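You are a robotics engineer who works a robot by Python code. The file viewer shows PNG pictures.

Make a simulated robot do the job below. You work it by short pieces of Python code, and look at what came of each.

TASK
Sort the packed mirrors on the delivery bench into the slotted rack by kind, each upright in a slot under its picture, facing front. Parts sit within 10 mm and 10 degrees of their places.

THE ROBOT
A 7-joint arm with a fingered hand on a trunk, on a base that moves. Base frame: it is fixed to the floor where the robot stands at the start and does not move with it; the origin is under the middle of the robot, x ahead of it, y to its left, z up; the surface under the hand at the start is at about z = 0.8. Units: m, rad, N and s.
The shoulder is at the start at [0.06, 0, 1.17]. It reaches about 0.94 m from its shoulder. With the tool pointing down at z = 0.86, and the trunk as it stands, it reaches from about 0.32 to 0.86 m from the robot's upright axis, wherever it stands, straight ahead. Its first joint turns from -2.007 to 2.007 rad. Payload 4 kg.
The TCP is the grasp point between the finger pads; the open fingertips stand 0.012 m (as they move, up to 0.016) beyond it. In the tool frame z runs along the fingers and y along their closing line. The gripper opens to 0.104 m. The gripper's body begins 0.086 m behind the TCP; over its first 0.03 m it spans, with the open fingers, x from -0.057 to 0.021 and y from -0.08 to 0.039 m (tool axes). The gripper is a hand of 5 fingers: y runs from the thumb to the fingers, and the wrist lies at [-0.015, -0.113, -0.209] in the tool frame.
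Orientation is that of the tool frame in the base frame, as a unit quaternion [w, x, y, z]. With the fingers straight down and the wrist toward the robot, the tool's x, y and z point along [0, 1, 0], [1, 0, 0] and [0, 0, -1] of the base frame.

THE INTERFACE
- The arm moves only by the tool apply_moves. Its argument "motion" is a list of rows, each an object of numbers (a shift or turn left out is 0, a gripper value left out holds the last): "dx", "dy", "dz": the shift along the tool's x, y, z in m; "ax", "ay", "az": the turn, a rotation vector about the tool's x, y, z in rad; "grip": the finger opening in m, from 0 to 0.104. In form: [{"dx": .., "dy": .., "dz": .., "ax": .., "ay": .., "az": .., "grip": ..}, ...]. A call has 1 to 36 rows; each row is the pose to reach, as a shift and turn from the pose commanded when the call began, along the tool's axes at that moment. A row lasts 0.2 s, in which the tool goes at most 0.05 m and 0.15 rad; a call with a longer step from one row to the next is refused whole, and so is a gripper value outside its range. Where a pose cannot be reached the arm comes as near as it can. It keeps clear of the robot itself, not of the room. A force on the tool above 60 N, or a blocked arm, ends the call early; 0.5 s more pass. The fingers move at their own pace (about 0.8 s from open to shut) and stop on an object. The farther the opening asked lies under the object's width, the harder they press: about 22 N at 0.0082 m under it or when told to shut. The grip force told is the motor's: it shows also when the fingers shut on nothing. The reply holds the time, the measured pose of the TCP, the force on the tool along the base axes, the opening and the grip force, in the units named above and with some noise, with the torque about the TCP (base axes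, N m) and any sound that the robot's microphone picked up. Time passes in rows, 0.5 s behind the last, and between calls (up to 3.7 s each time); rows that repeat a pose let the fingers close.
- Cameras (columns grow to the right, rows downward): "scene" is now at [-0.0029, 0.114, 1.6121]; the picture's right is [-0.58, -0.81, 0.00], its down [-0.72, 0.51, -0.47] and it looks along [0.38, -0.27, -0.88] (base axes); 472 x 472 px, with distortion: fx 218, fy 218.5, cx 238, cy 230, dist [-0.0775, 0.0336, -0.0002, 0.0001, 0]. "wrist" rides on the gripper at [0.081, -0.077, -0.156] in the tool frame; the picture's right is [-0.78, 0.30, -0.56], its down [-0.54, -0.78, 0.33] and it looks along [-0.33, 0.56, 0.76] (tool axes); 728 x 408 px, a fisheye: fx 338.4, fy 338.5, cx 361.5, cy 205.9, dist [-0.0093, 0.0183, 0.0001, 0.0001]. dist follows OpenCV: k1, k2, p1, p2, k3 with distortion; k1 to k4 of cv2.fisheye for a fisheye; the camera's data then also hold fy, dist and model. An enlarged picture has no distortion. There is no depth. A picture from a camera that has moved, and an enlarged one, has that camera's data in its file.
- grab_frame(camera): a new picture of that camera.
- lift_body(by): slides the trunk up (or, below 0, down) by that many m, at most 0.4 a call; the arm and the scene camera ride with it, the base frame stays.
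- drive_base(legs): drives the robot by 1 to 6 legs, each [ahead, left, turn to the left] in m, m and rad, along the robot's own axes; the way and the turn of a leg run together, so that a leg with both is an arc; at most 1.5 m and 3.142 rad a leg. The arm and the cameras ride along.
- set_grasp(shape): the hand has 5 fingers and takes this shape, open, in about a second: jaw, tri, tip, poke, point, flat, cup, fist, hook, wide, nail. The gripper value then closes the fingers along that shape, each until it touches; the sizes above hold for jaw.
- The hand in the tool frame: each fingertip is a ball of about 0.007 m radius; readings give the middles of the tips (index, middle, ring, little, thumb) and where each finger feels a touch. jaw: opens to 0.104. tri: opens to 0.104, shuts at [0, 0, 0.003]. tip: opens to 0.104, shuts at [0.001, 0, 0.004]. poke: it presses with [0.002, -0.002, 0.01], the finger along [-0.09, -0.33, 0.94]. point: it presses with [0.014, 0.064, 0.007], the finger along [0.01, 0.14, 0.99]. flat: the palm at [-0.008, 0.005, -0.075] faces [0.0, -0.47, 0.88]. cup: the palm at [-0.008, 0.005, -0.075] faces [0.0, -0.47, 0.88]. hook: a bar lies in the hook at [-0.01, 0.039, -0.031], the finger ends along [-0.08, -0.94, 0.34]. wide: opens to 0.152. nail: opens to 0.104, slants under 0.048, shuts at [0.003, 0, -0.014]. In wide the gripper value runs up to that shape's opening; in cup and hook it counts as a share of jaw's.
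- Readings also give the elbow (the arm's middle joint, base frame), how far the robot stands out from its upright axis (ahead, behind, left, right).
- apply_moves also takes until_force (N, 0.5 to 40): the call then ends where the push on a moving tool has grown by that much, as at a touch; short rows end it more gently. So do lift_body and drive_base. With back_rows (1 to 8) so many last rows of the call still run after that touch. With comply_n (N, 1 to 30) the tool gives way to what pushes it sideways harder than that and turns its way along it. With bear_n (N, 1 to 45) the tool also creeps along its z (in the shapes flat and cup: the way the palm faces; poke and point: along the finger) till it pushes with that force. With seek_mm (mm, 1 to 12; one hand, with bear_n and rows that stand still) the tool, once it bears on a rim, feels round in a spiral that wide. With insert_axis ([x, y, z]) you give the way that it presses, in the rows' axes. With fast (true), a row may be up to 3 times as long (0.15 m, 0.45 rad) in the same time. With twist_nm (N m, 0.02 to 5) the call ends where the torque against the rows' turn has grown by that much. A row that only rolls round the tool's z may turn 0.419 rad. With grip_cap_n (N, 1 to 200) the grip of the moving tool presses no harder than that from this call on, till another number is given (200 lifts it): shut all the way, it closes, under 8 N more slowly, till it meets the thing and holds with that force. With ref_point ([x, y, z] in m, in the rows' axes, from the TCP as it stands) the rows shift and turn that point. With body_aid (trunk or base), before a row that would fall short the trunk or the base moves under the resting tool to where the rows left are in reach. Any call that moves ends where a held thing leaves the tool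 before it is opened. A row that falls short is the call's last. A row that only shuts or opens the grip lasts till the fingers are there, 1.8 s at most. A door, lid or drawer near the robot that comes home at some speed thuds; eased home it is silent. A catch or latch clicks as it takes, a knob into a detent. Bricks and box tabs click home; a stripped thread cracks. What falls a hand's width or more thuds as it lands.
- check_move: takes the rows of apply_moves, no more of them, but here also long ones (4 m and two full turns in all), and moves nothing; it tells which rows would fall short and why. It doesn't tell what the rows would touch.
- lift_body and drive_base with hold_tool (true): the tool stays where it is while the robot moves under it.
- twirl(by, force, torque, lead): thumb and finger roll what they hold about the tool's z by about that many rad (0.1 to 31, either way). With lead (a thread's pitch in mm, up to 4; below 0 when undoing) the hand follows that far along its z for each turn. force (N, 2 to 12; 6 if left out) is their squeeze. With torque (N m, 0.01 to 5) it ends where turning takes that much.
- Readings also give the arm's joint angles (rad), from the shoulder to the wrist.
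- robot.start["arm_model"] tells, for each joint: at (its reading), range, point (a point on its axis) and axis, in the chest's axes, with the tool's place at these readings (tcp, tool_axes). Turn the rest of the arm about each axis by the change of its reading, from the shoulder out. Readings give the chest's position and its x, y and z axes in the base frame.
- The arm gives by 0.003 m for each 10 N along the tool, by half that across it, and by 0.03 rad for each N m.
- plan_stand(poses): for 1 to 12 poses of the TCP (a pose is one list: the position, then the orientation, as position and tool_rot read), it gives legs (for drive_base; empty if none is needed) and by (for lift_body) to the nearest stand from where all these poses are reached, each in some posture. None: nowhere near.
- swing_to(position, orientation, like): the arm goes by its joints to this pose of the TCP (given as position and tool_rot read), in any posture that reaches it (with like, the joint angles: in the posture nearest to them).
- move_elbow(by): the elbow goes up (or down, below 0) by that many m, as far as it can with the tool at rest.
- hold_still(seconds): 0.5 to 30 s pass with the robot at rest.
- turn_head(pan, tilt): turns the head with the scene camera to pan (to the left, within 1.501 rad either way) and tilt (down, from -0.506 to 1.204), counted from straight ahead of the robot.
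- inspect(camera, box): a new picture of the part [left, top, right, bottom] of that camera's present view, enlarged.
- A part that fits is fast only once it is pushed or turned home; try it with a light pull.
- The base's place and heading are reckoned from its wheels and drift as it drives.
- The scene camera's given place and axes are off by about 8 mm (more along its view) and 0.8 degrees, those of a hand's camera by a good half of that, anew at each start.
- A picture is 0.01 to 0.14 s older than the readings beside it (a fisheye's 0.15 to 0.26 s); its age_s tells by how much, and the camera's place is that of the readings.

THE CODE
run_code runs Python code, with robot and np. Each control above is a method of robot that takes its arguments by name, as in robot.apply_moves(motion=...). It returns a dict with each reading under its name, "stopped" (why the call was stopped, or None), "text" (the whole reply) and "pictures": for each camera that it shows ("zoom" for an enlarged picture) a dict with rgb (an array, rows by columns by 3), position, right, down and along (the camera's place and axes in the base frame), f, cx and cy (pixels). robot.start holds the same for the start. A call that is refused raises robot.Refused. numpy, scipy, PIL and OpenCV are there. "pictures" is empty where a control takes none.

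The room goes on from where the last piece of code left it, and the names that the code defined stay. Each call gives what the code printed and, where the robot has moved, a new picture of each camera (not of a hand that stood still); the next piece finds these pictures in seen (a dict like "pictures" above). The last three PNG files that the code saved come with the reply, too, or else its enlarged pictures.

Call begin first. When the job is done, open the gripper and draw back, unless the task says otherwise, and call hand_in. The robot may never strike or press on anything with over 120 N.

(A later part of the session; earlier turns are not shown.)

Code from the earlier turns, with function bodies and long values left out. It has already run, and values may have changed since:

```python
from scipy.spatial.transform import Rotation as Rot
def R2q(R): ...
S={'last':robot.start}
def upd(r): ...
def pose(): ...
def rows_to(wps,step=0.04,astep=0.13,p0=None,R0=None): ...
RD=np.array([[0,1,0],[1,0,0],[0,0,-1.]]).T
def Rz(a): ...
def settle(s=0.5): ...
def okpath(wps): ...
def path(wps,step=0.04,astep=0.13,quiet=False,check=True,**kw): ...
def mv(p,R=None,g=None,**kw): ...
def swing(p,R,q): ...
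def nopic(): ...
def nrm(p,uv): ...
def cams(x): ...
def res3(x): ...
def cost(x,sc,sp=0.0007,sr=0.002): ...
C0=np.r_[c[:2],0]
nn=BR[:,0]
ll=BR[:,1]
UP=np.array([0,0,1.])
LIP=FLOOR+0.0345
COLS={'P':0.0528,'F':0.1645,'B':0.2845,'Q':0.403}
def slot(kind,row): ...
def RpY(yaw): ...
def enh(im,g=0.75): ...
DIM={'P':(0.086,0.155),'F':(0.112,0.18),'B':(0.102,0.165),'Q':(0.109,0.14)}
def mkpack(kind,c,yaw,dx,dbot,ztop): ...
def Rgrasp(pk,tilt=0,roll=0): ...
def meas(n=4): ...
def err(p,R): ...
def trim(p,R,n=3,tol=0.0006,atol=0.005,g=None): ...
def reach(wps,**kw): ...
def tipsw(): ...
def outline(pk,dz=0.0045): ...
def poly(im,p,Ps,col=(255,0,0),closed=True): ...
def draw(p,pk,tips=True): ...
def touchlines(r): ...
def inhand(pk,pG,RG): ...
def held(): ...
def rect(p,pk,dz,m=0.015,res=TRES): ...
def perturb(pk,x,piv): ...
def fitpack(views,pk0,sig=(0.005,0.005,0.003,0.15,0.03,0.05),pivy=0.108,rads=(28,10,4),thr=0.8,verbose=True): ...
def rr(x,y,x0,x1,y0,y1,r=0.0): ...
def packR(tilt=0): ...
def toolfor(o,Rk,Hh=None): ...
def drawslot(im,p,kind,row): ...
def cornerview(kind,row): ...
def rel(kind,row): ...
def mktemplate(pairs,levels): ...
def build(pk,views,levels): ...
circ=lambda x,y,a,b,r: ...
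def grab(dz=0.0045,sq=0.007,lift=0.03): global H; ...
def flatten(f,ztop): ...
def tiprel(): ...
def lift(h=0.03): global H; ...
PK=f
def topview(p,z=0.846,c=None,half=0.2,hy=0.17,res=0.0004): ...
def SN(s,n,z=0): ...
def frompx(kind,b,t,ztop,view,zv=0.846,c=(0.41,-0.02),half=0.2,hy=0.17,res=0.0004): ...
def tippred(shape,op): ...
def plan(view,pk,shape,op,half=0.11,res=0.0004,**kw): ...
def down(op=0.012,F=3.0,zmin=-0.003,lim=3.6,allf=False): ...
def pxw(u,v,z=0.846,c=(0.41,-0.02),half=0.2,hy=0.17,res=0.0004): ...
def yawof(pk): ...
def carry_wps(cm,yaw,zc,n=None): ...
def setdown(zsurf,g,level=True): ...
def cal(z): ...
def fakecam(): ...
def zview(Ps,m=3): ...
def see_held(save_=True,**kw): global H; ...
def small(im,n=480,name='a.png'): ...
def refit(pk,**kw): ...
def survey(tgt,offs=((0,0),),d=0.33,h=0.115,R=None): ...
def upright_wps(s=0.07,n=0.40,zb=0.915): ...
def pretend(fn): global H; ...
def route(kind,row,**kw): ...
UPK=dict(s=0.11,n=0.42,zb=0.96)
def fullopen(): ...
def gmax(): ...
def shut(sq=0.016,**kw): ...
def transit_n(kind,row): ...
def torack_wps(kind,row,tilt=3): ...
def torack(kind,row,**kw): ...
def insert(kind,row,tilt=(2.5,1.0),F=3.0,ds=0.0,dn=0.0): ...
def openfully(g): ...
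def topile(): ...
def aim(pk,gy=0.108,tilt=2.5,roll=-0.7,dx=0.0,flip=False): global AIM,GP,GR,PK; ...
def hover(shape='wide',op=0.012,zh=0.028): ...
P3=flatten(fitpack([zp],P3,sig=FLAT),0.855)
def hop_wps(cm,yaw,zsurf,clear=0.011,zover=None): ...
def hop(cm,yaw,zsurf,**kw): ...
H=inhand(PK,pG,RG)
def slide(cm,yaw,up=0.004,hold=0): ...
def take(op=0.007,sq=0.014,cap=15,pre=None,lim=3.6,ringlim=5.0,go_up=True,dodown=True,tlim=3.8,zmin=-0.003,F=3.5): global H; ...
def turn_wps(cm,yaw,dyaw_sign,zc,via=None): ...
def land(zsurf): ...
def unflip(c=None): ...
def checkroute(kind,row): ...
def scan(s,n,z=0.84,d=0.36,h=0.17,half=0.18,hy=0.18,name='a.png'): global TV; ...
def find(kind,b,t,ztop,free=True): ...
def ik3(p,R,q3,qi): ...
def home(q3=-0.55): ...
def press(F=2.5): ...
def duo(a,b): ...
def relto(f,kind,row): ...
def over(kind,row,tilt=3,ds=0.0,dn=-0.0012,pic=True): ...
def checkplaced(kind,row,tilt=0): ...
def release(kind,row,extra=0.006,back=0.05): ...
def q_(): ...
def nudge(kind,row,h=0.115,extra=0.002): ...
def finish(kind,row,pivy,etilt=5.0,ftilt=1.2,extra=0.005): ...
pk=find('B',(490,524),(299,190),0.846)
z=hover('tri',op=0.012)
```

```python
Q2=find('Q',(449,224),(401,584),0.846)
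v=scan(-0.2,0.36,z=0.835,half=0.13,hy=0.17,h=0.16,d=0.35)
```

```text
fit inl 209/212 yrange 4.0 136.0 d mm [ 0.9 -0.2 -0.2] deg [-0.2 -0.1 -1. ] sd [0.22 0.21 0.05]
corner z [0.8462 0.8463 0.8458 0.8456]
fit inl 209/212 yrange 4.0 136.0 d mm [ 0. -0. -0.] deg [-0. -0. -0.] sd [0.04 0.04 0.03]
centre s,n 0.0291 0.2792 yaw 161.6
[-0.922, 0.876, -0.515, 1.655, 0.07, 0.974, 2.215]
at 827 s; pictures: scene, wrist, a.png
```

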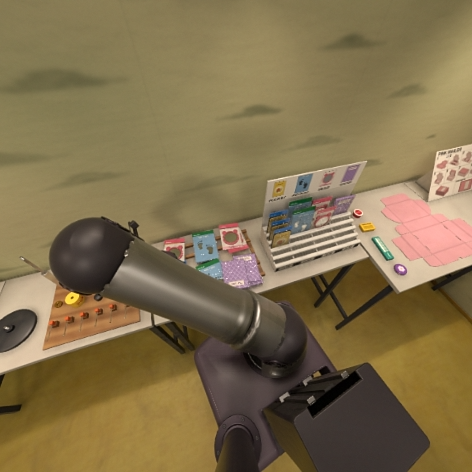

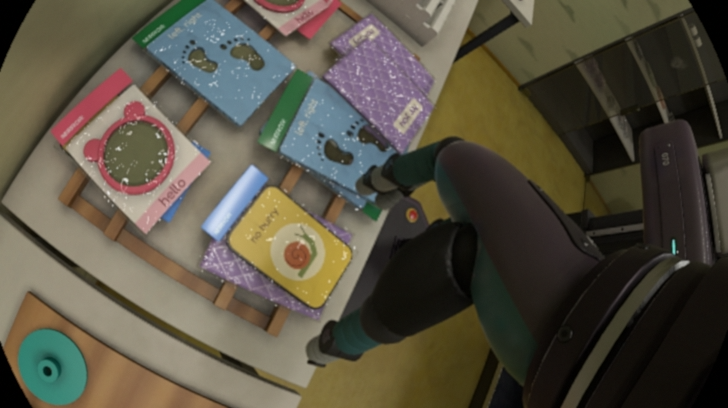

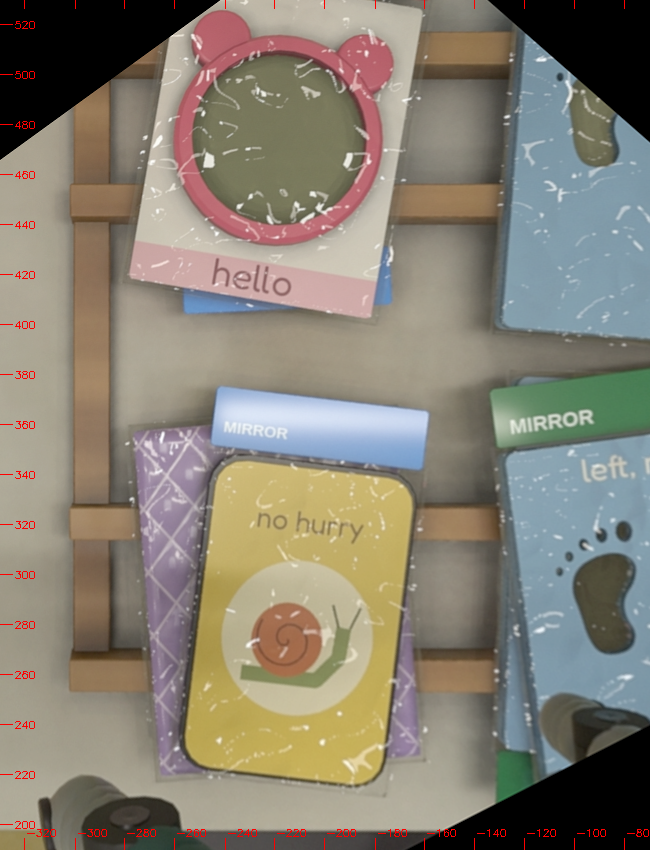

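```python
P4=find('P',(279,778),(323,398),0.837)
ped=P4['o']+P4['R'][:,1]*0.071
aim(Q2,gy=0.0745,tilt=0.5,roll=-0.5,flip=True)
mv(GP+UP*0.12,GR,quiet=True)
z=hover()
ok,t=okpath(pretend(lambda:hop_wps(ped,P4['yaw']+180,0.837)));print(t);assert ok
down(op=0.007,F=4);press()
take(op=0.007,sq=0.013,cap=9,go_up=False,dodown=False,tlim=4.2,ringlim=5.8)
pk=hop(ped,P4['yaw']+180,0.837)
z,pk=refit(pk,rads=(22,10,4));small(draw(z,pk),420);print((pk['o']+pk['R'][:,1]*0.0715-ped)@P4['R'],pk['yaw'])
```

```text
fit inl 417/420 yrange 4.0 137.0 d mm [ 0.6 -1.9  0.4] deg [0.5 0.7 0.2] sd [0.17 0.17 0.05]
corner z [0.8369 0.8359 0.8374 0.8384]
fit inl 415/421 yrange 4.0 137.0 d mm [ 0.1 -0.1 -0.1] deg [ 0.   0.  -0.1] sd [0.04 0.04 0.04]
centre s,n -0.2087 0.2936 yaw -16.3
[-0.606, 1.232, -0.569, 1.885, 0.016, 0.489, 2.168]
fit inl 86/90 yrange 4.0 105.0 d mm [-0.3 -0.5 -0.2] deg [ 0. -0. -0.] sd [0.04 0.04 0.06]
every row is in reach
trim 1 [ 0.5 -0.6 -0.5] [0.01 0.04 0.11]
down [-0.6 -0.1  3.2] [0.27, -0.04, 1.92] ['touch: [-, [-0.0109, 0.0689, 0.0082], -, -, -]'] [[-65.9, 68.3, 5.0], [-65.9, 85.4, 3.6], [-66.0, 101.7, 7.4], [65.4, 75.3, 4.6]]
press [0.07, 0.92, 3.95] [[-66.6, 68.8, 3.3], [-66.5, 85.9, 1.8], [-66.7, 102.2, 5.6], [64.8, 75.6, 2.6]]
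shut 0.1103 8.7 [0.21, 0.33, 5.78] ['touch: [[0.006, 0.0552, 0.0014], [-0.0108, 0.0639, 0.0097], [-0.0272, 0.0556, 0.0], -, [0.0, -0.0542, 0.0007]]'] [[-62.7, 68.4, 1.9], [-63.9, 86.6, 1.0], [-63.8, 102.2, 3.2], [57.2, 75.7, 0.3]]
lift 0.1095 8.9 ['touch: [[0.0055, 0.0558, 0.0007], [-0.0106, 0.0558, 0.0024], [-0.0268, 0.0563, 0.0011], -, [0.0006, -0.0544, -0.0003]]']
hop None 8.9 ['touch: [[0.0065, 0.054, 0.0022], [-0.0107, 0.0541, 0.0032], [-0.028, 0.0537, 0.0005], -, [-0.0007, -0.0569, 0.0021]]']
set [-1.6  0.4  3.4] [-0.3, 0.4, 1.1]
open 0 0.1162 0.1 []
fit inl 180/181 yrange 4.0 121.0 d mm [-1.8  0.5 -0.1] deg [-0.  -0.  -0.2] sd [0.04 0.04 0.04]
[ 0.002  -0.0022  0.009 ] 163.37352029340104
at 852 s; pictures: scene, wrist, a.png
```

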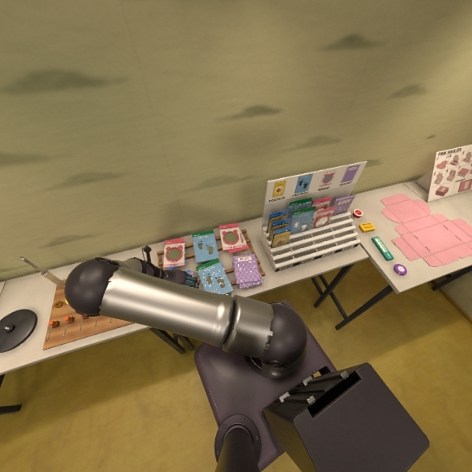

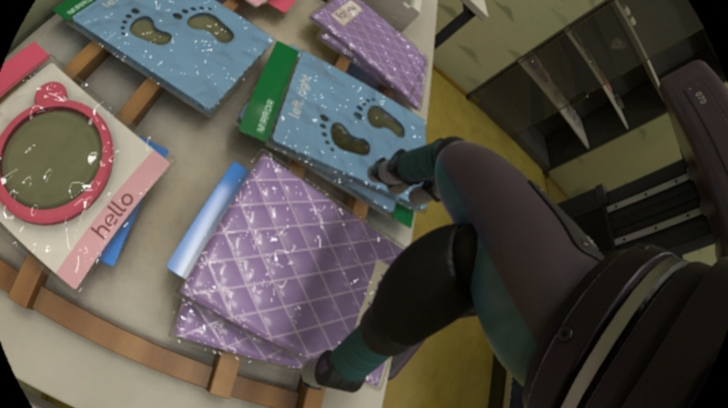

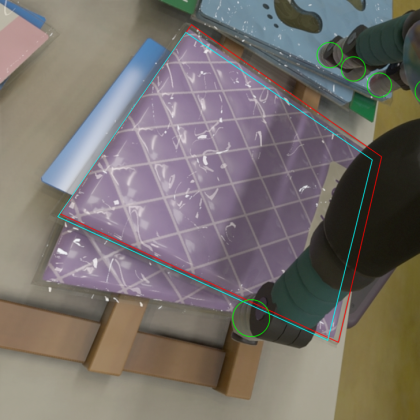

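```python
def flip(c):
    p0,R0=pose()
    r=path([(np.r_[p0[:2],max(p0[2],0.95)],R0),(c,Rz(-20)@RD),(c,Rz(60)@RD)],quiet=True,astep=0.145);print(r['joint angles'],r['elbow'])
aim(pk,gy=0.086,tilt=4.0,roll=-0.5)
home()
flip(SN(-0.1,0.38,0.99))
z=hover();small(draw(z,PK),420)
endc=SN(-0.06,0.40);via=SN(-0.12,0.38)
def fn():
    global H
    w1=turn_wps(endc,-9.8,-1,0.865,via);Sl=S['last'];S['last']=dict(Sl,position=w1[-1][0],tool_rot=R2q(w1[-1][1]))
    w2=upright_wps(**UPK)+torack_wps('Q',1)+[toolfor(slot('Q',1),packR(2))];S['last']=Sl
    return w1,w2
w1,w2=pretend(fn);print(okpath(w1))
```

```text
[-0.337, 0.949, -0.665, 1.796, -1.552, -1.061, 0.805] [0.1881, 0.0946, 1.4668]
[-0.49, 1.176, -0.435, 1.854, -1.29, -0.976, 0.501]
fit inl 172/177 yrange 4.0 136.0 d mm [ 2.5 -1.  -0.1] deg [ 0. -0. -0.] sd [0.04 0.04 0.04]
(True, 'every row is in reach')
at 861 s; pictures: scene, wrist, a.png
```

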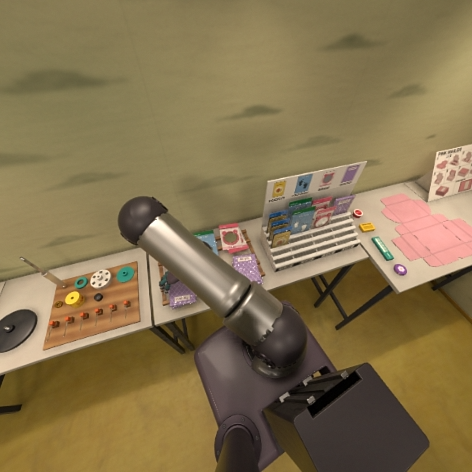

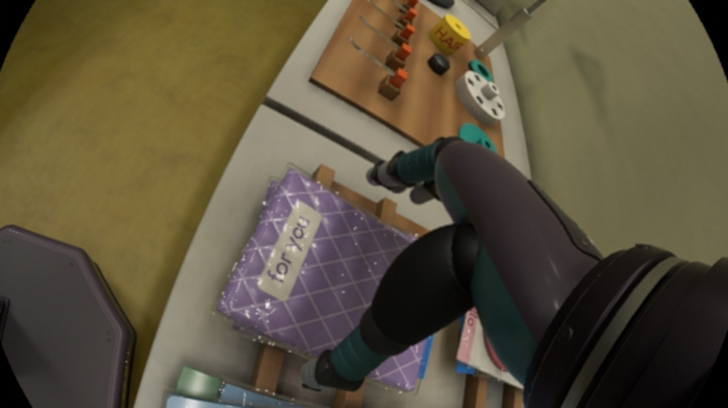

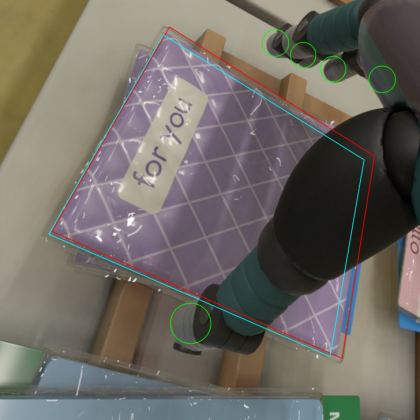

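```python
def depths():
    Rr=H['R'];t=np.array(S['last']['fingertips'])
    return np.array([(H['o'][2]+(x-H['o'][0])*Rr[2,1]/Rr[0,1]+(y-H['o'][1])*Rr[2,0]/Rr[1,0])-z_ for x,y,z_ in t])*1000
def goup(kind,row):
    p4,R4=toolfor(slot(kind,row),packR(2));ok,t=okpath(upright_wps(**UPK)+torack_wps(kind,row)+[(p4,R4)])
    if not ok: raise RuntimeError(t)
    r=path(upright_wps(**UPK),step=0.025,astep=0.14,check=False);print(r['joint angles'],r['grip_force'])
    if r['stopped']: raise RuntimeError('stopped')
take(op=0.008,cap=9,zmin=0.0,lim=4.5,go_up=False)
r=path(turn_wps(endc,-9.8,-1,0.863,via),step=0.03,astep=0.145,check=False);print(r['joint angles'])
z,f=see_held(rads=(20,8,4),pivy=0.086)
d=depths()
if max(d[[0,1,4]])<3.0 and d[2]<4:
    goup('Q',1);finish('Q',1,0.086,etilt=5,extra=0.004)
```

```text
trim 1 [ 1.6 -0.4 -0.6] [-0.13 -0.34 -0.09]
down [ 1.6  1.  -1.1] [-0.25, 0.36, 0.26] [] [[65.4, 90.9, -0.3], [66.8, 73.4, -0.9], [68.0, 58.1, 0.1], [-64.3, 84.6, 0.0]]
shut 0.0993 9.6 [0.09, 0.08, 2.83] ['touch: [[0.0069, 0.0527, -0.002], [-0.0109, 0.0529, 0.0027], [-0.0269, 0.0521, 0.0], -, [0.0002, -0.057, -0.002]]'] [[60.0, 93.1, -0.5], [58.7, 75.2, -2.5], [58.2, 59.3, -0.3], [-63.8, 85.9, 1.2]]
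lift 0.1028 9.4 ['touch: [[0.0063, 0.0526, 0.0018], -, [-0.0271, 0.0517, 0.0006], -, [-0.001, -0.0587, -0.0018]]']
t 877.1 pos [ 0.4193 -0.0128  0.8658] q [ 0.007  0.996 -0.084  0.033] F [-0.2, 0.0, -1.2] w 0.1001 gf 8.9 stop None
[-0.813, 1.566, -0.976, 1.398, 0.63, 0.843, 1.738]
fit inl 108/113 yrange 4.0 136.0 d mm [-0.2 -0.  -2.2] deg [-1.5  1.2 -0. ] sd [0.21 0.2  0.09]
H [-86.   -0.2  -4.6] sag -5.4 tips over mid [2.2 0.8 0.9 2.4]
Traceback (most recent call last):
  File "code115", line 15, in <module>
    goup('Q',1);finish('Q',1,0.086,etilt=5,extra=0.004)
    ~~~~^^^^^^^
  File "code115", line 7, in goup
    if not ok: raise RuntimeError(t)
               ^^^^^^^^^^^^^^^^^^^^^
RuntimeError: would fall short: row 29 (row 29: the arm would meet the robot's body; short by 0.01 m and 0.0 rad; another posture of the arm reaches the last pose; with body_aid the robot looks for a place from which the rows are in reach)
at 878 s; pictures: scene, wrist, a.png
```

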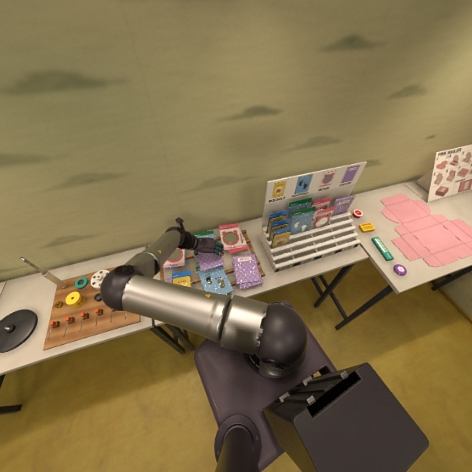

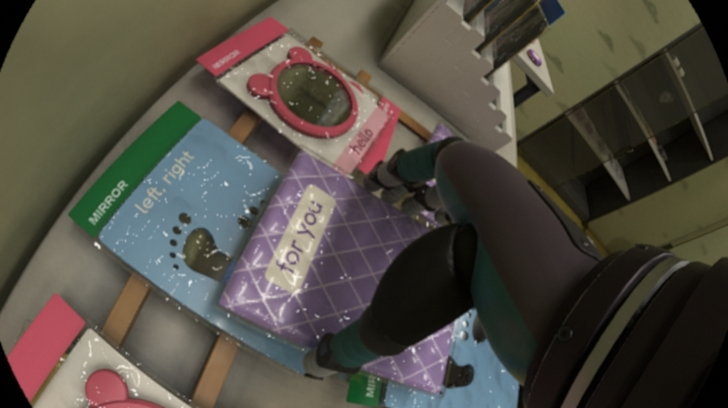

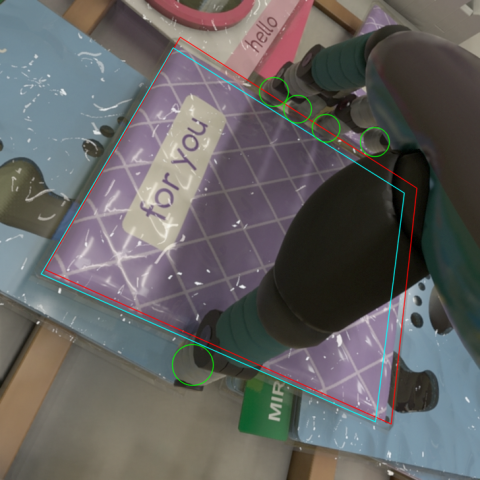

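```python
r=path(hop_wps(ped,P4['yaw'],0.837,clear=0.012)[:2],step=0.028,check=False)
pk=land(0.837)
z,pk=refit(pk,rads=(22,10,4));small(draw(z,pk),400);print((pk['o']+pk['R'][:,1]*0.0715-ped)@P4['R'],pk['yaw'],S['last']['chest position'])
home()
r=upd(robot.lift_body(by=1.20-S['last']['chest position'][2],hold_tool=True));print(r['chest position'],r['joint angles'])
aim(pk,gy=0.088,tilt=4.0,roll=-0.5)
for k,row in [('Q',1),('F',2),('B',2),('Q',2),('P',3),('F',3),('B',3),('Q',3),('P',4),('F',4),('B',4),('Q',4)]:
    print(k,row,end=' ');checkroute(k,row)
```

```text
t 879.7 pos [0.3337 0.155  0.8656] q [ 0.01   0.989 -0.144  0.035] F [0.1, -0.6, -0.9] w 0.1046 gf 9.6 stop None
set [ 0.  -0.7 -0.5] [0.0, -0.6, 0.7]
open 0 0.1193 0.1 []
fit inl 130/133 yrange 16.0 129.0 d mm [ 0.2  1.2 -0.2] deg [ 0.   0.  -0.3] sd [0.04 0.04 0.06]
[-0.0015  0.002   0.009 ] -17.005012090857626 [-0.1401, 0.0037, 1.2607]
t 889.7 pos [ 0.3775 -0.0439  1.0502] q [-0.103  0.991 -0.086  0.008] F [0.4, -0.5, 0.5] w 0.1193 gf 0.1 stop None
[-0.471, 0.75, -0.569, 1.723, -0.07, 0.843, 1.812]
[-0.1402, 0.0026, 1.2006] [-0.489, 0.628, -0.595, 1.698, -0.119, 0.976, 1.794]
Q 1 every row is in reach
F 2 every row is in reach
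B 2 every row is in reach
Q 2 every row is in reach
P 3 would fall short: row 21, 22, 23, 24, 25, 26, 27 (row 21: the arm would meet the robot's body; short by 0.005 m and 0.0 rad; another posture of the arm reaches the last pose; with body_aid the robot looks for a place from which the rows are in reach)
F 3 would fall short: row 21, 22, 23, 24, 25, 26, 27, 28, 29, 30 (row 21: the arm would meet the robot's body; short by 0.005 m and 0.0 rad; another posture of the arm reaches the last pose; with body_aid the robot looks for a place from which the rows are in reach)
B 3 would fall short: row 21, 22, 23, 24, 25, 26, 27, 28, 29, 30, 31, 32 (row 21: the arm would meet the robot's body; short by 0.005 m and 0.0 rad; another posture of the arm reaches the last pose; with body_aid the robot looks for a place from which the rows are in reach)
Q 3 would fall short: row 21, 22, 23, 24, 25, 26, 27, 28, 29, 30, 31, 32, 33, 34 (row 21: the arm would meet the robot's body; short by 0.005 m and 0.0 rad; another posture of the arm reaches the last pose; with body_aid the robot looks for a place from which the rows are in reach)
P 4 would fall short: row 22, 23, 24, 25, 26, 27, 28, 29 (row 22: the arm would meet the robot's body; short by 0.037 m and 0.0 rad; another posture of the arm reaches the last pose; with body_aid the robot looks for a place from which the rows are in reach)
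F 4 would fall short: row 22, 23, 24, 25, 26, 27, 28, 29, 30, 31, 32 (row 22: the arm would meet the robot's body; short by 0.037 m and 0.0 rad; another posture of the arm reaches the last pose; with body_aid the robot looks for a place from which the rows are in reach)
B 4 would fall short: row 22, 23, 24, 25, 26, 27, 28, 29, 30, 31, 32, 33, 34 (row 22: the arm would meet the robot's body; short by 0.037 m and 0.0 rad; another posture of the arm reaches the last pose; with body_aid the robot looks for a place from which the rows are in reach)
Q 4 would fall short: row 22, 23, 24, 25, 26, 27, 28, 29, 30, 31, 32, 33, 34, 35, 36 (row 22: the arm would meet the robot's body; short by 0.037 m and 0.0 rad; another posture of the arm reaches the last pose; with body_aid the robot looks for a place from which the rows are in reach)
at 892 s; pictures: scene, wrist, a.png
```

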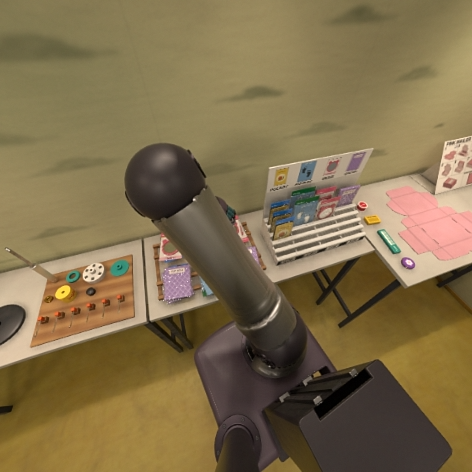

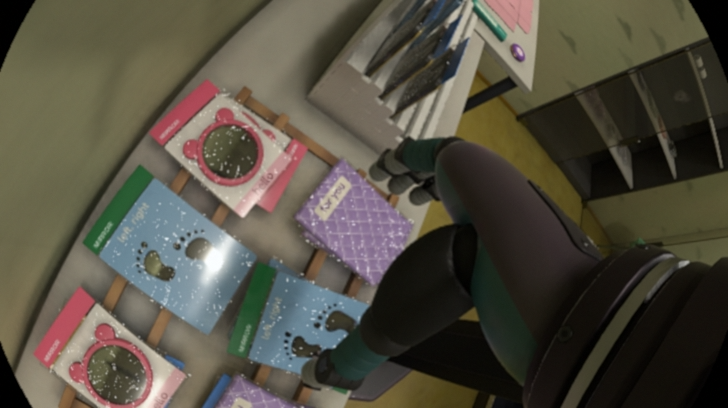

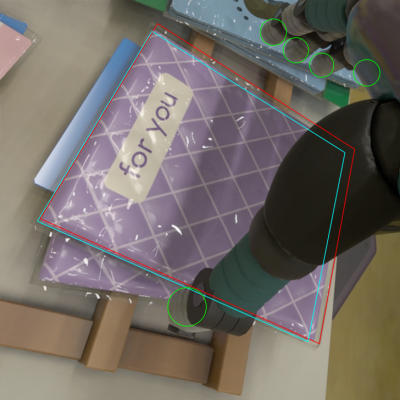

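```python
z=hover()
assert checkroute('Q',1)
take(op=0.007,cap=9,zmin=0.0,lim=4.5)
finish('Q',1,0.088,etilt=5,extra=0.004)
```

```text
[-0.904, 1.155, -0.508, 1.477, 0.014, 1.054, 2.45]
fit inl 118/121 yrange 4.0 129.0 d mm [-1.6 -0.  -0.1] deg [ 0.   0.  -0.1] sd [0.04 0.04 0.06]
would fall short: row 17 (row 17: the arm would meet the robot's body; short by 0.046 m and 0.0 rad; another posture of the arm reaches the last pose; with body_aid the robot looks for a place from which the rows are in reach)
Traceback (most recent call last):
  File "code117", line 3, in <module>
    assert checkroute('Q',1)
           ~~~~~~~~~~^^^^^^^
AssertionError
at 894 s; pictures: scene, wrist, 1164_zoom.png
```

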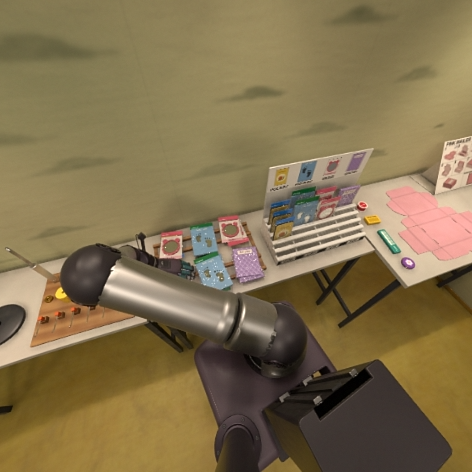

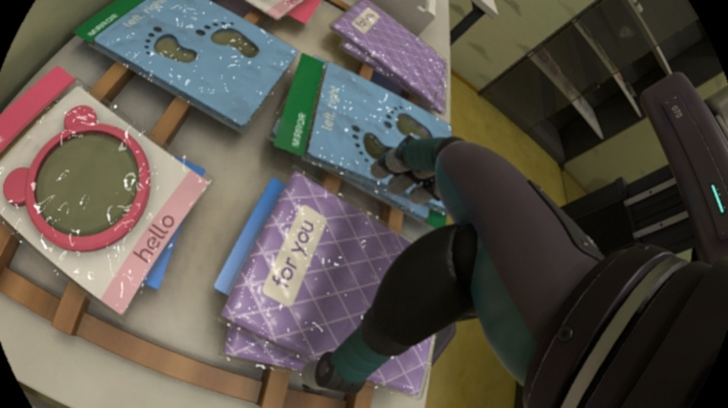

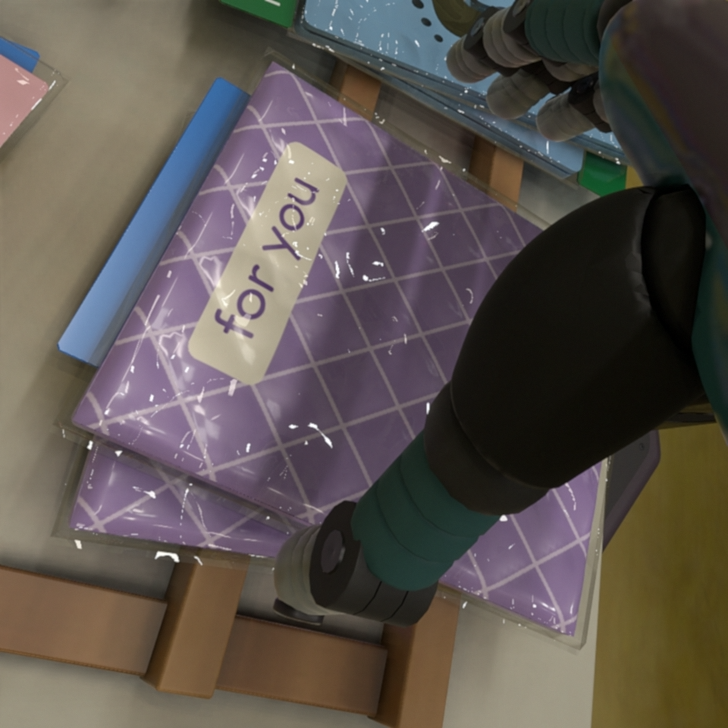

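```python
TZ=[0.955]
def torack_wps(kind,row,tilt=3):
    nt=transit_n(kind,row);zb=max(LIP[row]+0.03,min(0.93,TZ[0]))
    pm,R3=toolfor(C0+nn*nt+ll*0.075+UP*TZ[0],packR(tilt))
    p3,_=toolfor(C0+nn*nt-ll*COLS[kind]+UP*zb,packR(tilt))
    p3b,_=toolfor(slot(kind,row)-nn*0.03+UP*0.058,packR(tilt))
    return [(pm,R3),(p3,R3),(p3b,R3)]
def fullcheck(wps):
    rows=rows_to(wps,step=0.06,astep=0.2)
    if len(rows)>36: rows=rows_to(wps,step=0.09,astep=0.3)
    return robot.check_move(motion=rows)['text'].split('\n')[0][:130]
for tz in [0.90,0.93,0.955,0.99,1.03]:
    TZ[0]=tz;print(tz,end=' ');checkroute('Q',1)
TZ[0]=0.955;print(S['last']['chest position'])
```

```text
0.9 every row is in reach
0.93 every row is in reach
0.955 every row is in reach
0.99 would fall short: row 18, 19, 20, 21, 22, 23, 24, 25, 26 (row 18: the arm would meet the robot's body; short by 0.031 m and 0.0 rad; another posture of the arm reaches the last pose; with body_aid the robot looks for a place from which the rows are in reach)
1.03 would fall short: row 18, 19, 20, 21, 22, 23, 24, 25, 26 (row 18: the arm would meet the robot's body; short by 0.032 m and 0.0 rad; another posture of the arm reaches the last pose; with body_aid the robot looks for a place from which the rows are in reach)
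[-0.1402, 0.0034, 1.2001]
at 894 s; pictures: scene, wrist
```

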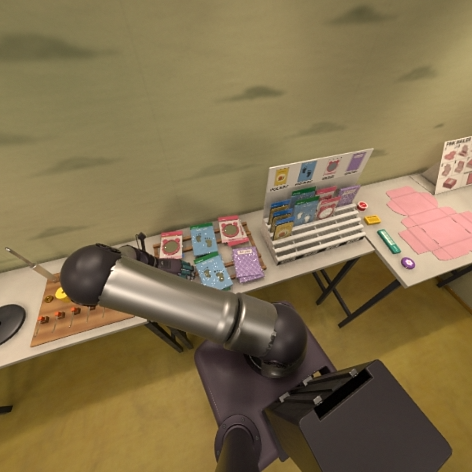

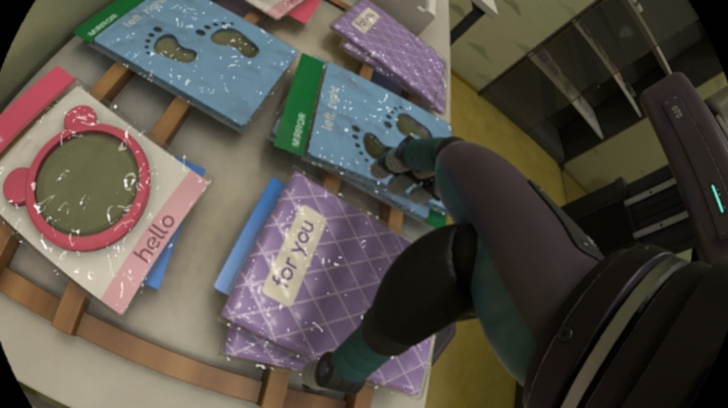

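```python
TZ[0]=0.915
assert checkroute('Q',1)
take(op=0.007,cap=9,zmin=0.0,lim=4.5)
finish('Q',1,0.088,etilt=5,extra=0.004)
```

```text
every row is in reach
trim 1 [1.1 0.  1.3] [ 0.25  0.44 -0.16]
down [-0.8 -0.3  0.7] [0.33, 0.07, 0.0] [] [[65.0, 92.3, 2.2], [65.1, 76.4, -0.3], [66.6, 58.8, 3.5], [-65.1, 88.4, 1.1]]
shut 0.0992 8.5 [0.15, 0.42, 1.3] ['touch: [[0.0061, 0.0548, -0.0007], [-0.0108, 0.057, 0.0016], [-0.0281, 0.057, -0.0021], -, [-0.0004, -0.0549, -0.0025]]'] [[60.8, 93.0, 0.8], [61.2, 77.1, 0.3], [60.9, 59.5, 0.6], [-61.3, 87.7, 0.8]]
lift 0.0993 8.9 ['touch: [[0.006, 0.0563, -0.0004], [-0.0111, 0.0562, 0.0029], [-0.0278, 0.056, -0.0019], -, [0.0, -0.0545, -0.0023]]']
t 908.0 pos [ 0.3905 -0.1776  1.0464] q [ 0.063  0.661 -0.062  0.745] F [1.3, -1.4, -0.6] w 0.1003 gf 8.7 stop None
[-0.979, 1.787, -1.021, 2.105, 1.216, -0.609, 2.442] 8.7 ['touch: [[0.0065, 0.0555, 0.0002], [-0.0119, 0.0547, 0.0021], [-0.0283, 0.0544, -0.0011], -, [0.0, -0.0548, -0.0016]]']
t 913.8 pos [ 0.2246 -0.6693  1.0129] q [ 0.066  0.661 -0.066  0.745] F [0.0, 0.4, -0.6] w 0.1002 gf 9.5 stop None
[0.759, 1.744, -1.112, 1.199, 0.284, -1.255, 2.67] [0.1694, -0.236, 1.1384] ['touch: [[0.0064, 0.0558, 0.0006], [-0.0115, 0.056, 0.0021], [-0.0273, 0.0564, -0.0019], -, [0.0001, -0.0539, -0.0014]]']
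fit inl 232/234 yrange 12.0 133.0 d mm [ 1.7 -1.9 -1.6] deg [-2.3 -0.4 -0.5] sd [0.11 0.11 0.05]
H [-89.1   2.1  -6.2] sag -6.2 tips over mid [3.4 0.4 3.  1.7]
trim 0 [ 0.4  0.  -1. ] [-0.07 -0.07  0.06]
bottom s,n,z mm [-0.  -1.7 43. ]  tilt,yaw,roll [ 4.9 -0.1 -0.1]
insert True bottom s,n,z mm [ 1.2 -1.6 28.6]  tilt,yaw,roll [ 4.2  0.  -0.1] [-0.23, -1.27, 0.92] 8.9 ['touch: [[0.0064, 0.0538, 0.0042], [-0.0107, 0.0542, 0.0044], [-0.0276, 0.0536, -0.0011], -, [0.0005, -0.0555, 0.0013]]']
Traceback (most recent call last):
  File "code119", line 5, in <module>
    finish('Q',1,0.088,etilt=5,extra=0.004)
    ~~~~~~^^^^^^^^^^^^^^^^^^^^^^^^^^^^^^^^^
  File "code109", line 7, in finish
    if dz>0.008: raise RuntimeError('not down')
                 ^^^^^^^^^^^^^^^^^^^^^^^^^^^^^^
RuntimeError: not down
at 920 s; pictures: scene, wrist, a.png
```

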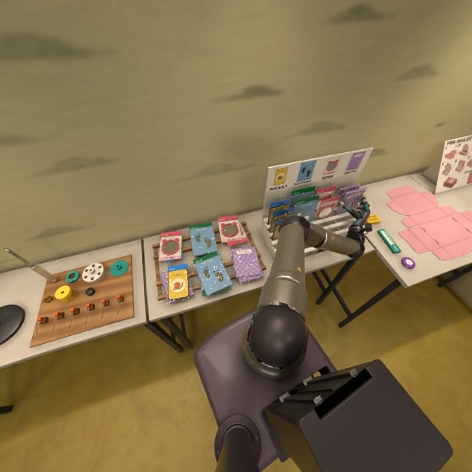

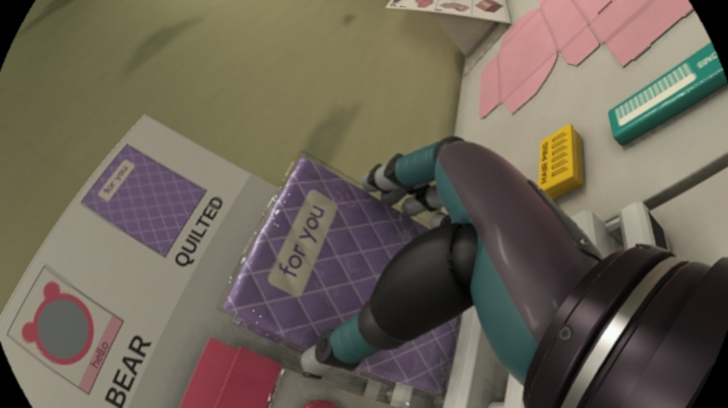

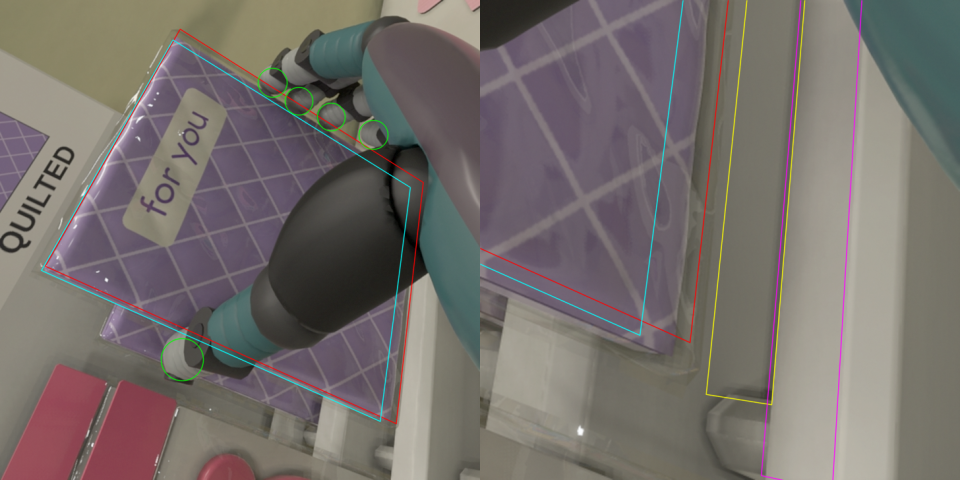

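```python
z=zview(np.vstack([outline(held()),tipsw()[[0,4]]]),m=15)
hp=dict(kind=H['kind'],o=z['tp']+z['tR']@H['o'],R=z['tR']@H['R'])
f=fitpack([z],hp,rads=(24,10,4),pivy=0.088);H=inhand(f,z['tp'],z['tR']);print(H['o']*1000,depths());relto(f,'Q',1)
im=draw(z,f);drawslot(im,z,'Q',1);small(im,640)
```

```text
fit inl 243/245 yrange 4.0 133.0 d mm [-2.2  0.3 -2.4] deg [-2.2  0.6  0. ] sd [0.11 0.11 0.05]
[-88.6719  -0.1126  -7.2502] [ 4.9945  0.6999  2.768  15.9461  3.8766]
bottom s,n,z [-1.7 -2.  29.2] [ 2.   0.6 -0.1]
at 920 s; pictures: a.png
```

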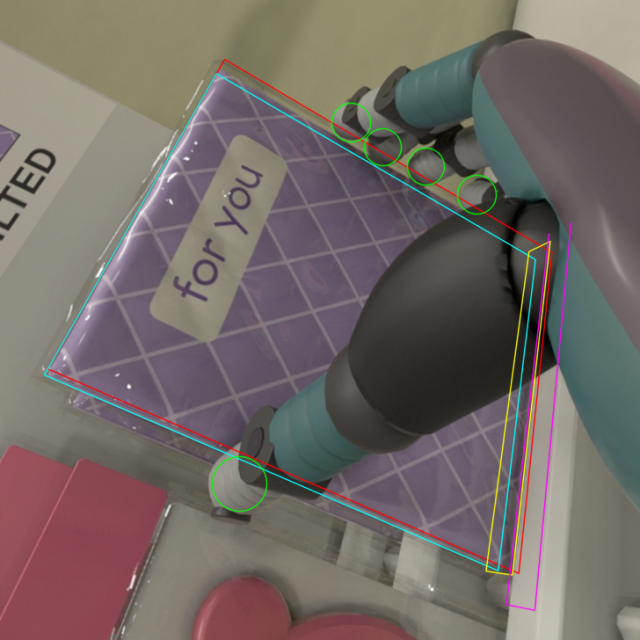

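```python
o=slot('Q',1)-ll*0.0008+nn*0.0
p0,R0=pose();R1=R0
pa=o+UP*0.029-R1@H['o'];pb=o-UP*0.003-R1@H['o']
r=upd(robot.apply_moves(motion=rows_to([(pa,R1),(pb,R1)],step=0.004),until_force=4.0));print(r['stopped']);r=settle()
print(rel('Q',1),r['mean force'],r['grip_force'],touchlines(r))
if (held()['o']-slot('Q',1))[2]<0.01:
    z,f=release('Q',1,extra=0.004)
else: nopic()
```

```text
stopped in row 9: the force on the tool changed by as much as was asked; the commanded pose now lies on the row's line, as far along as the tool got
bottom s,n,z mm [ 0.6 -2.9 -0.3]  tilt,yaw,roll [ 1.9  0.7 -0.1] [-4.72, 0.25, -0.04] 3.5 ['touch: [-, [-0.012, 0.0523, 0.0089], -, -, [-0.0064, -0.0542, 0.0096]]']
open 0 0.1107 0.1 []
fit inl 211/212 yrange 8.0 133.0 d mm [ 0.2  1.4 -5.4] deg [-3.7  0.4 -0.1] sd [0.21 0.15 0.05]
placed Q 1 bottom s,n,z [ 0.  -1.6  1.6] [-3.7  0.4 -0.1]
at 928 s; pictures: scene, wrist, a.png
```

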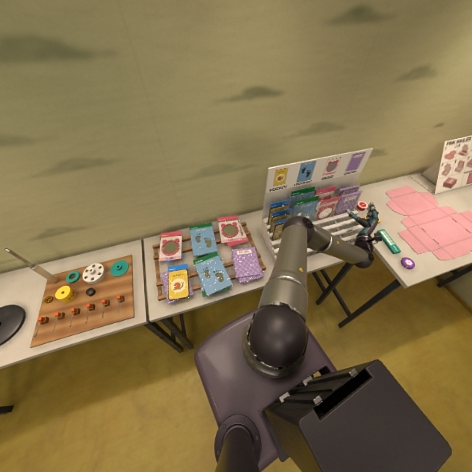

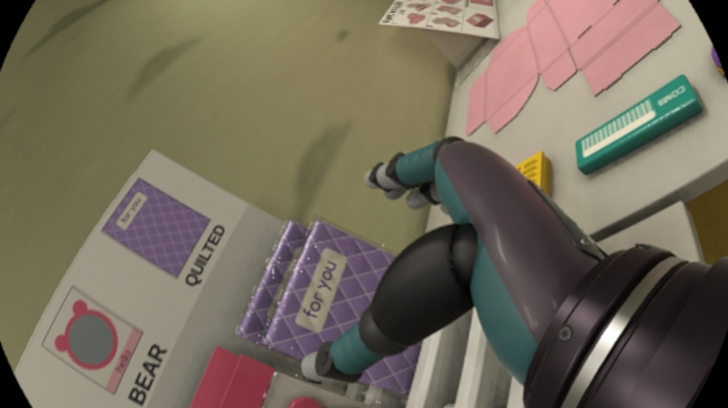

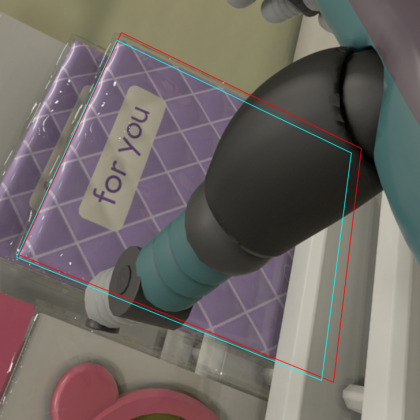

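```python
topile();home()
v=scan(-0.11,0.30,z=0.835,half=0.19,hy=0.125,h=0.19,d=0.35)
```

```text
[-0.827, 0.798, -1.07, 1.724, 0.286, 1.018, 1.492]
t 936.1 pos [ 0.3788 -0.0455  1.0497] q [-0.104  0.991 -0.087  0.007] F [0.1, 0.1, 0.1] w 0.1107 gf 0.1 stop None
[-0.461, 0.618, -0.56, 1.693, -0.14, 0.984, 1.806]
[-0.918, 0.504, -0.524, 2.033, -0.147, 0.92, 2.274]
at 939 s; pictures: scene, wrist, a.png
```

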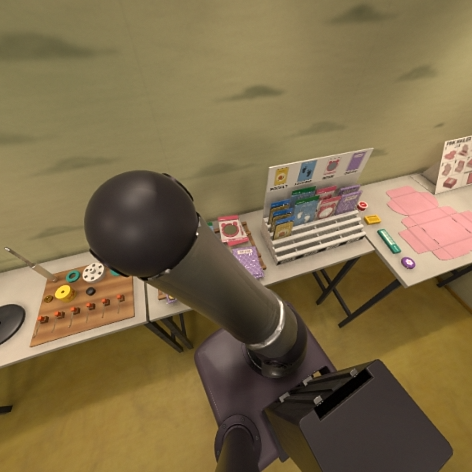

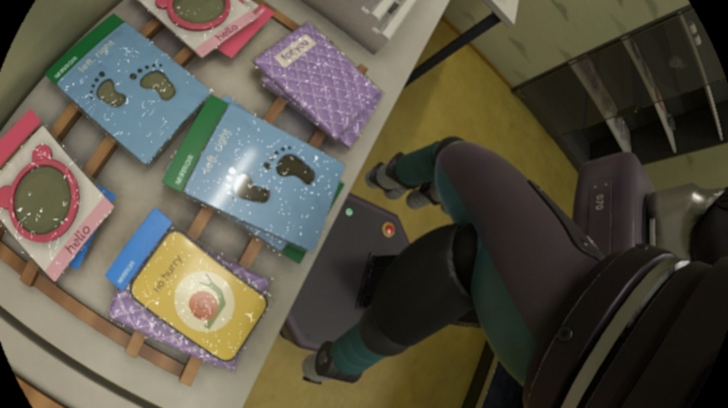

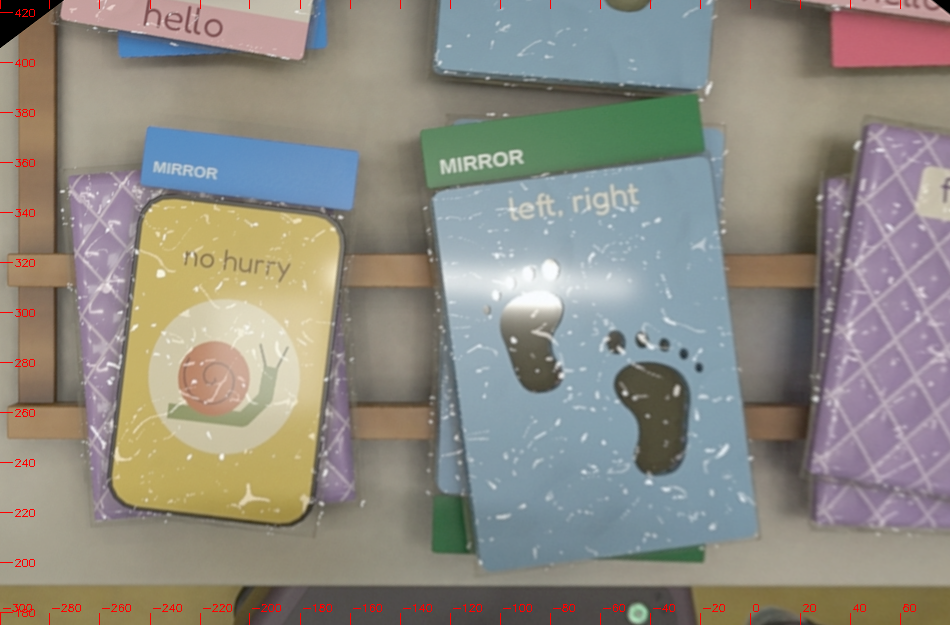

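```python
F3=find('F',(619,554),(559,113),0.837)
aim(F3,gy=0.096,tilt=3.0,roll=-0.5)
z=hover()
def shut(sq=0.016,**kw):
    w_=DIM[PK['kind']][0]
    r=upd(robot.apply_moves(motion=[{'grip':min(g,gmax()-0.004)} for g in (w_+0.003,w_-0.002,w_-0.008,w_-sq,w_-sq,w_-sq)],**kw))
    print('shut',r['width'],r['grip_force'],r.get('mean force'),tiprel())
def q_(piv=0.096): 
    z,f=see_held(save_=False,rads=(18,6),pivy=piv,verbose=False);r=S['last'];print('   t',r['t'],r['grip_force'],r['width'],(np.array(r['fingertips'])[[0,1,2,3,4],1:]*1000).round(1).tolist())
take(op=0.007,sq=0.03,cap=9,zmin=-0.0045,lim=4.5,go_up=False)
q_();settle(4);q_()
p0,R0=pose()
r=path([(p0+nn*0.03+UP*0.008,R0),(p0+UP*0.002,R0),(p0+nn*0.03+UP*0.008,R0),(p0+UP*0.002,R0)],step=0.008,check=False,quiet=True);q_()
settle(4);q_()
nopic()
```

```text
fit inl 177/202 yrange 30.0 171.0 d mm [ 0.1 -1.3  1.1] deg [0.7 0.6 0. ] sd [0.21 0.25 0.07]
corner z [0.8373 0.8362 0.8385 0.8396]
fit inl 178/203 yrange 30.0 171.0 d mm [0.3 0.1 0. ] deg [ 0.   0.  -0.3] sd [0.04 0.04 0.03]
centre s,n -0.0639 0.2918 yaw -2.3
[-0.785, 1.052, -0.534, 1.904, -0.251, 0.545, 2.295]
fit inl 179/188 yrange 57.0 171.0 d mm [ 0.2 -0.1  0.2] deg [-0.  -0.   0.1] sd [0.04 0.04 0.04]
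trim 1 [-0.5 -0.5  0.8] [ 0.02 -0.01 -0.16]
down [-1.7  0.4 -6.3] [-0.11, 0.07, 0.13] [] [[65.9, 100.4, -3.5], [67.2, 83.5, -5.2], [67.0, 66.7, -2.9], [-68.6, 94.2, -4.0]]
shut 0.1151 8.9 [-0.2, 0.57, 1.3] [[65.9, 102.3, -3.0], [64.2, 85.4, -5.3], [64.6, 68.6, -3.3], [-60.3, 95.5, -5.9]]
lift 0.1149 9.2 ['touch: [[0.0061, 0.0589, -0.0063], [-0.0105, 0.0592, 0.0006], [-0.028, 0.058, -0.0048], -, [0.0, -0.0534, -0.0054]]']
H [-95.3   1.7 -11.5] sag -4.3 tips over mid [-2.7 -5.4 -3.3 -4.8]
   t 951.7 8.9 0.1149 [[65.4, -0.5], [63.6, 0.9], [63.8, -2.5], [59.9, -20.7], [-59.9, -0.3]]
H [-95.5   1.4 -11.1] sag -3.9 tips over mid [-2.7 -6.3 -4.8 -4.8]
   t 956.2 9.2 0.1155 [[64.1, -0.9], [63.7, 1.6], [62.6, -1.1], [59.9, -20.7], [-59.9, -0.3]]
H [-95.5   0.4  -8.4] sag -2.3 tips over mid [-2.3 -6.  -4.  -5.6]
   t 960.5 8.6 0.116 [[62.9, -1.4], [63.7, 1.6], [62.0, -1.1], [59.9, -20.7], [-60.9, 0.6]]
H [-95.5   0.9 -10.7] sag -3.9 tips over mid [-2.3 -5.7 -4.4 -5.6]
   t 965.0 8.5 0.1145 [[64.1, -0.7], [63.7, 1.6], [62.8, -0.8], [59.9, -20.7], [-60.9, 0.6]]
at 965 s; pictures: scene, wrist, n.png
```

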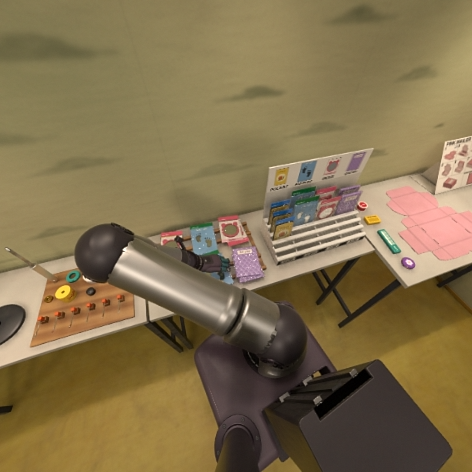

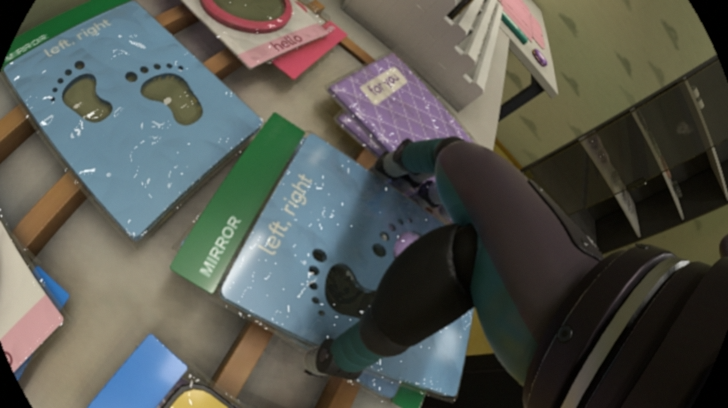

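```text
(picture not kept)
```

```python
goup('F',2);finish('F',2,0.096,etilt=5.5,ftilt=1.8,extra=0.004)
```

```text
t 969.4 pos [ 0.3889 -0.1793  1.0532] q [ 0.073  0.662 -0.059  0.744] F [-0.4, -0.8, -1.4] w 0.1145 gf 9.1 stop None
[-0.941, 1.7, -1.005, 2.122, 1.203, -0.675, 2.367] 9.1
t 973.4 pos [ 0.2425 -0.426   1.003 ] q [ 0.072  0.659 -0.062  0.746] F [0.3, -0.6, -1.3] w 0.1147 gf 9.4 stop None
[0.136, 1.742, -0.916, 1.97, 0.614, -1.513, 2.695] [0.2601, -0.0444, 1.1311] ['touch: [[0.0062, 0.0582, -0.0064], [-0.0115, 0.0586, 0.0017], [-0.0284, 0.0583, -0.0042], -, [-0.0006, -0.0546, -0.0065]]']
fit inl 208/210 yrange 73.0 171.0 d mm [ 0.3 -0.3 -0.8] deg [-0.5 -0.2  0. ] sd [0.14 0.14 0.05]
H [-95.8   1.3 -10.8] sag -4.4 tips over mid [-1.7 -5.3 -4.2 -3.7]
trim 0 [ 0.9  1.1 -1.4] [0.13 0.09 0.11]
bottom s,n,z mm [ 1.5 -1.8 43.5]  tilt,yaw,roll [ 5.6 -0.1  0.1]
insert True bottom s,n,z mm [ 0.4  0.2 -0.2]  tilt,yaw,roll [ 1.8 -0.   0. ] [-0.09, -0.29, -0.04] 8.6 ['touch: [[0.0066, 0.0578, -0.0056], [-0.0103, 0.0577, 0.0017], [-0.028, 0.058, -0.0041], -, [-0.0002, -0.0552, -0.0067]]']
open 0 0.1175 0.0 ['touch: [[0.0073, 0.0587, -0.0061], -, -, -, [0.0021, -0.0594, -0.0063]]']
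fit inl 144/144 yrange 104.0 171.0 d mm [ 1.1 -0.3 11.9] deg [ 6.  -0.3 -0.2] sd [0.28 0.24 0.07]
placed F 2 bottom s,n,z [ 0.7 -0.6  0.3] [ 6.  -0.3 -0.2]
nudge 1.2 [-0.22, -0.19, -0.11] []
fit inl 203/203 yrange 46.0 171.0 d mm [-0.1 -0.7  0.5] deg [ 0.   0.1 -0.1] sd [0.14 0.15 0.04]
placed F 2 bottom s,n,z [-0.2 -0.5 -0.7] [ 0.   0.1 -0.1]
at 994 s; pictures: scene, wrist, a.png
```

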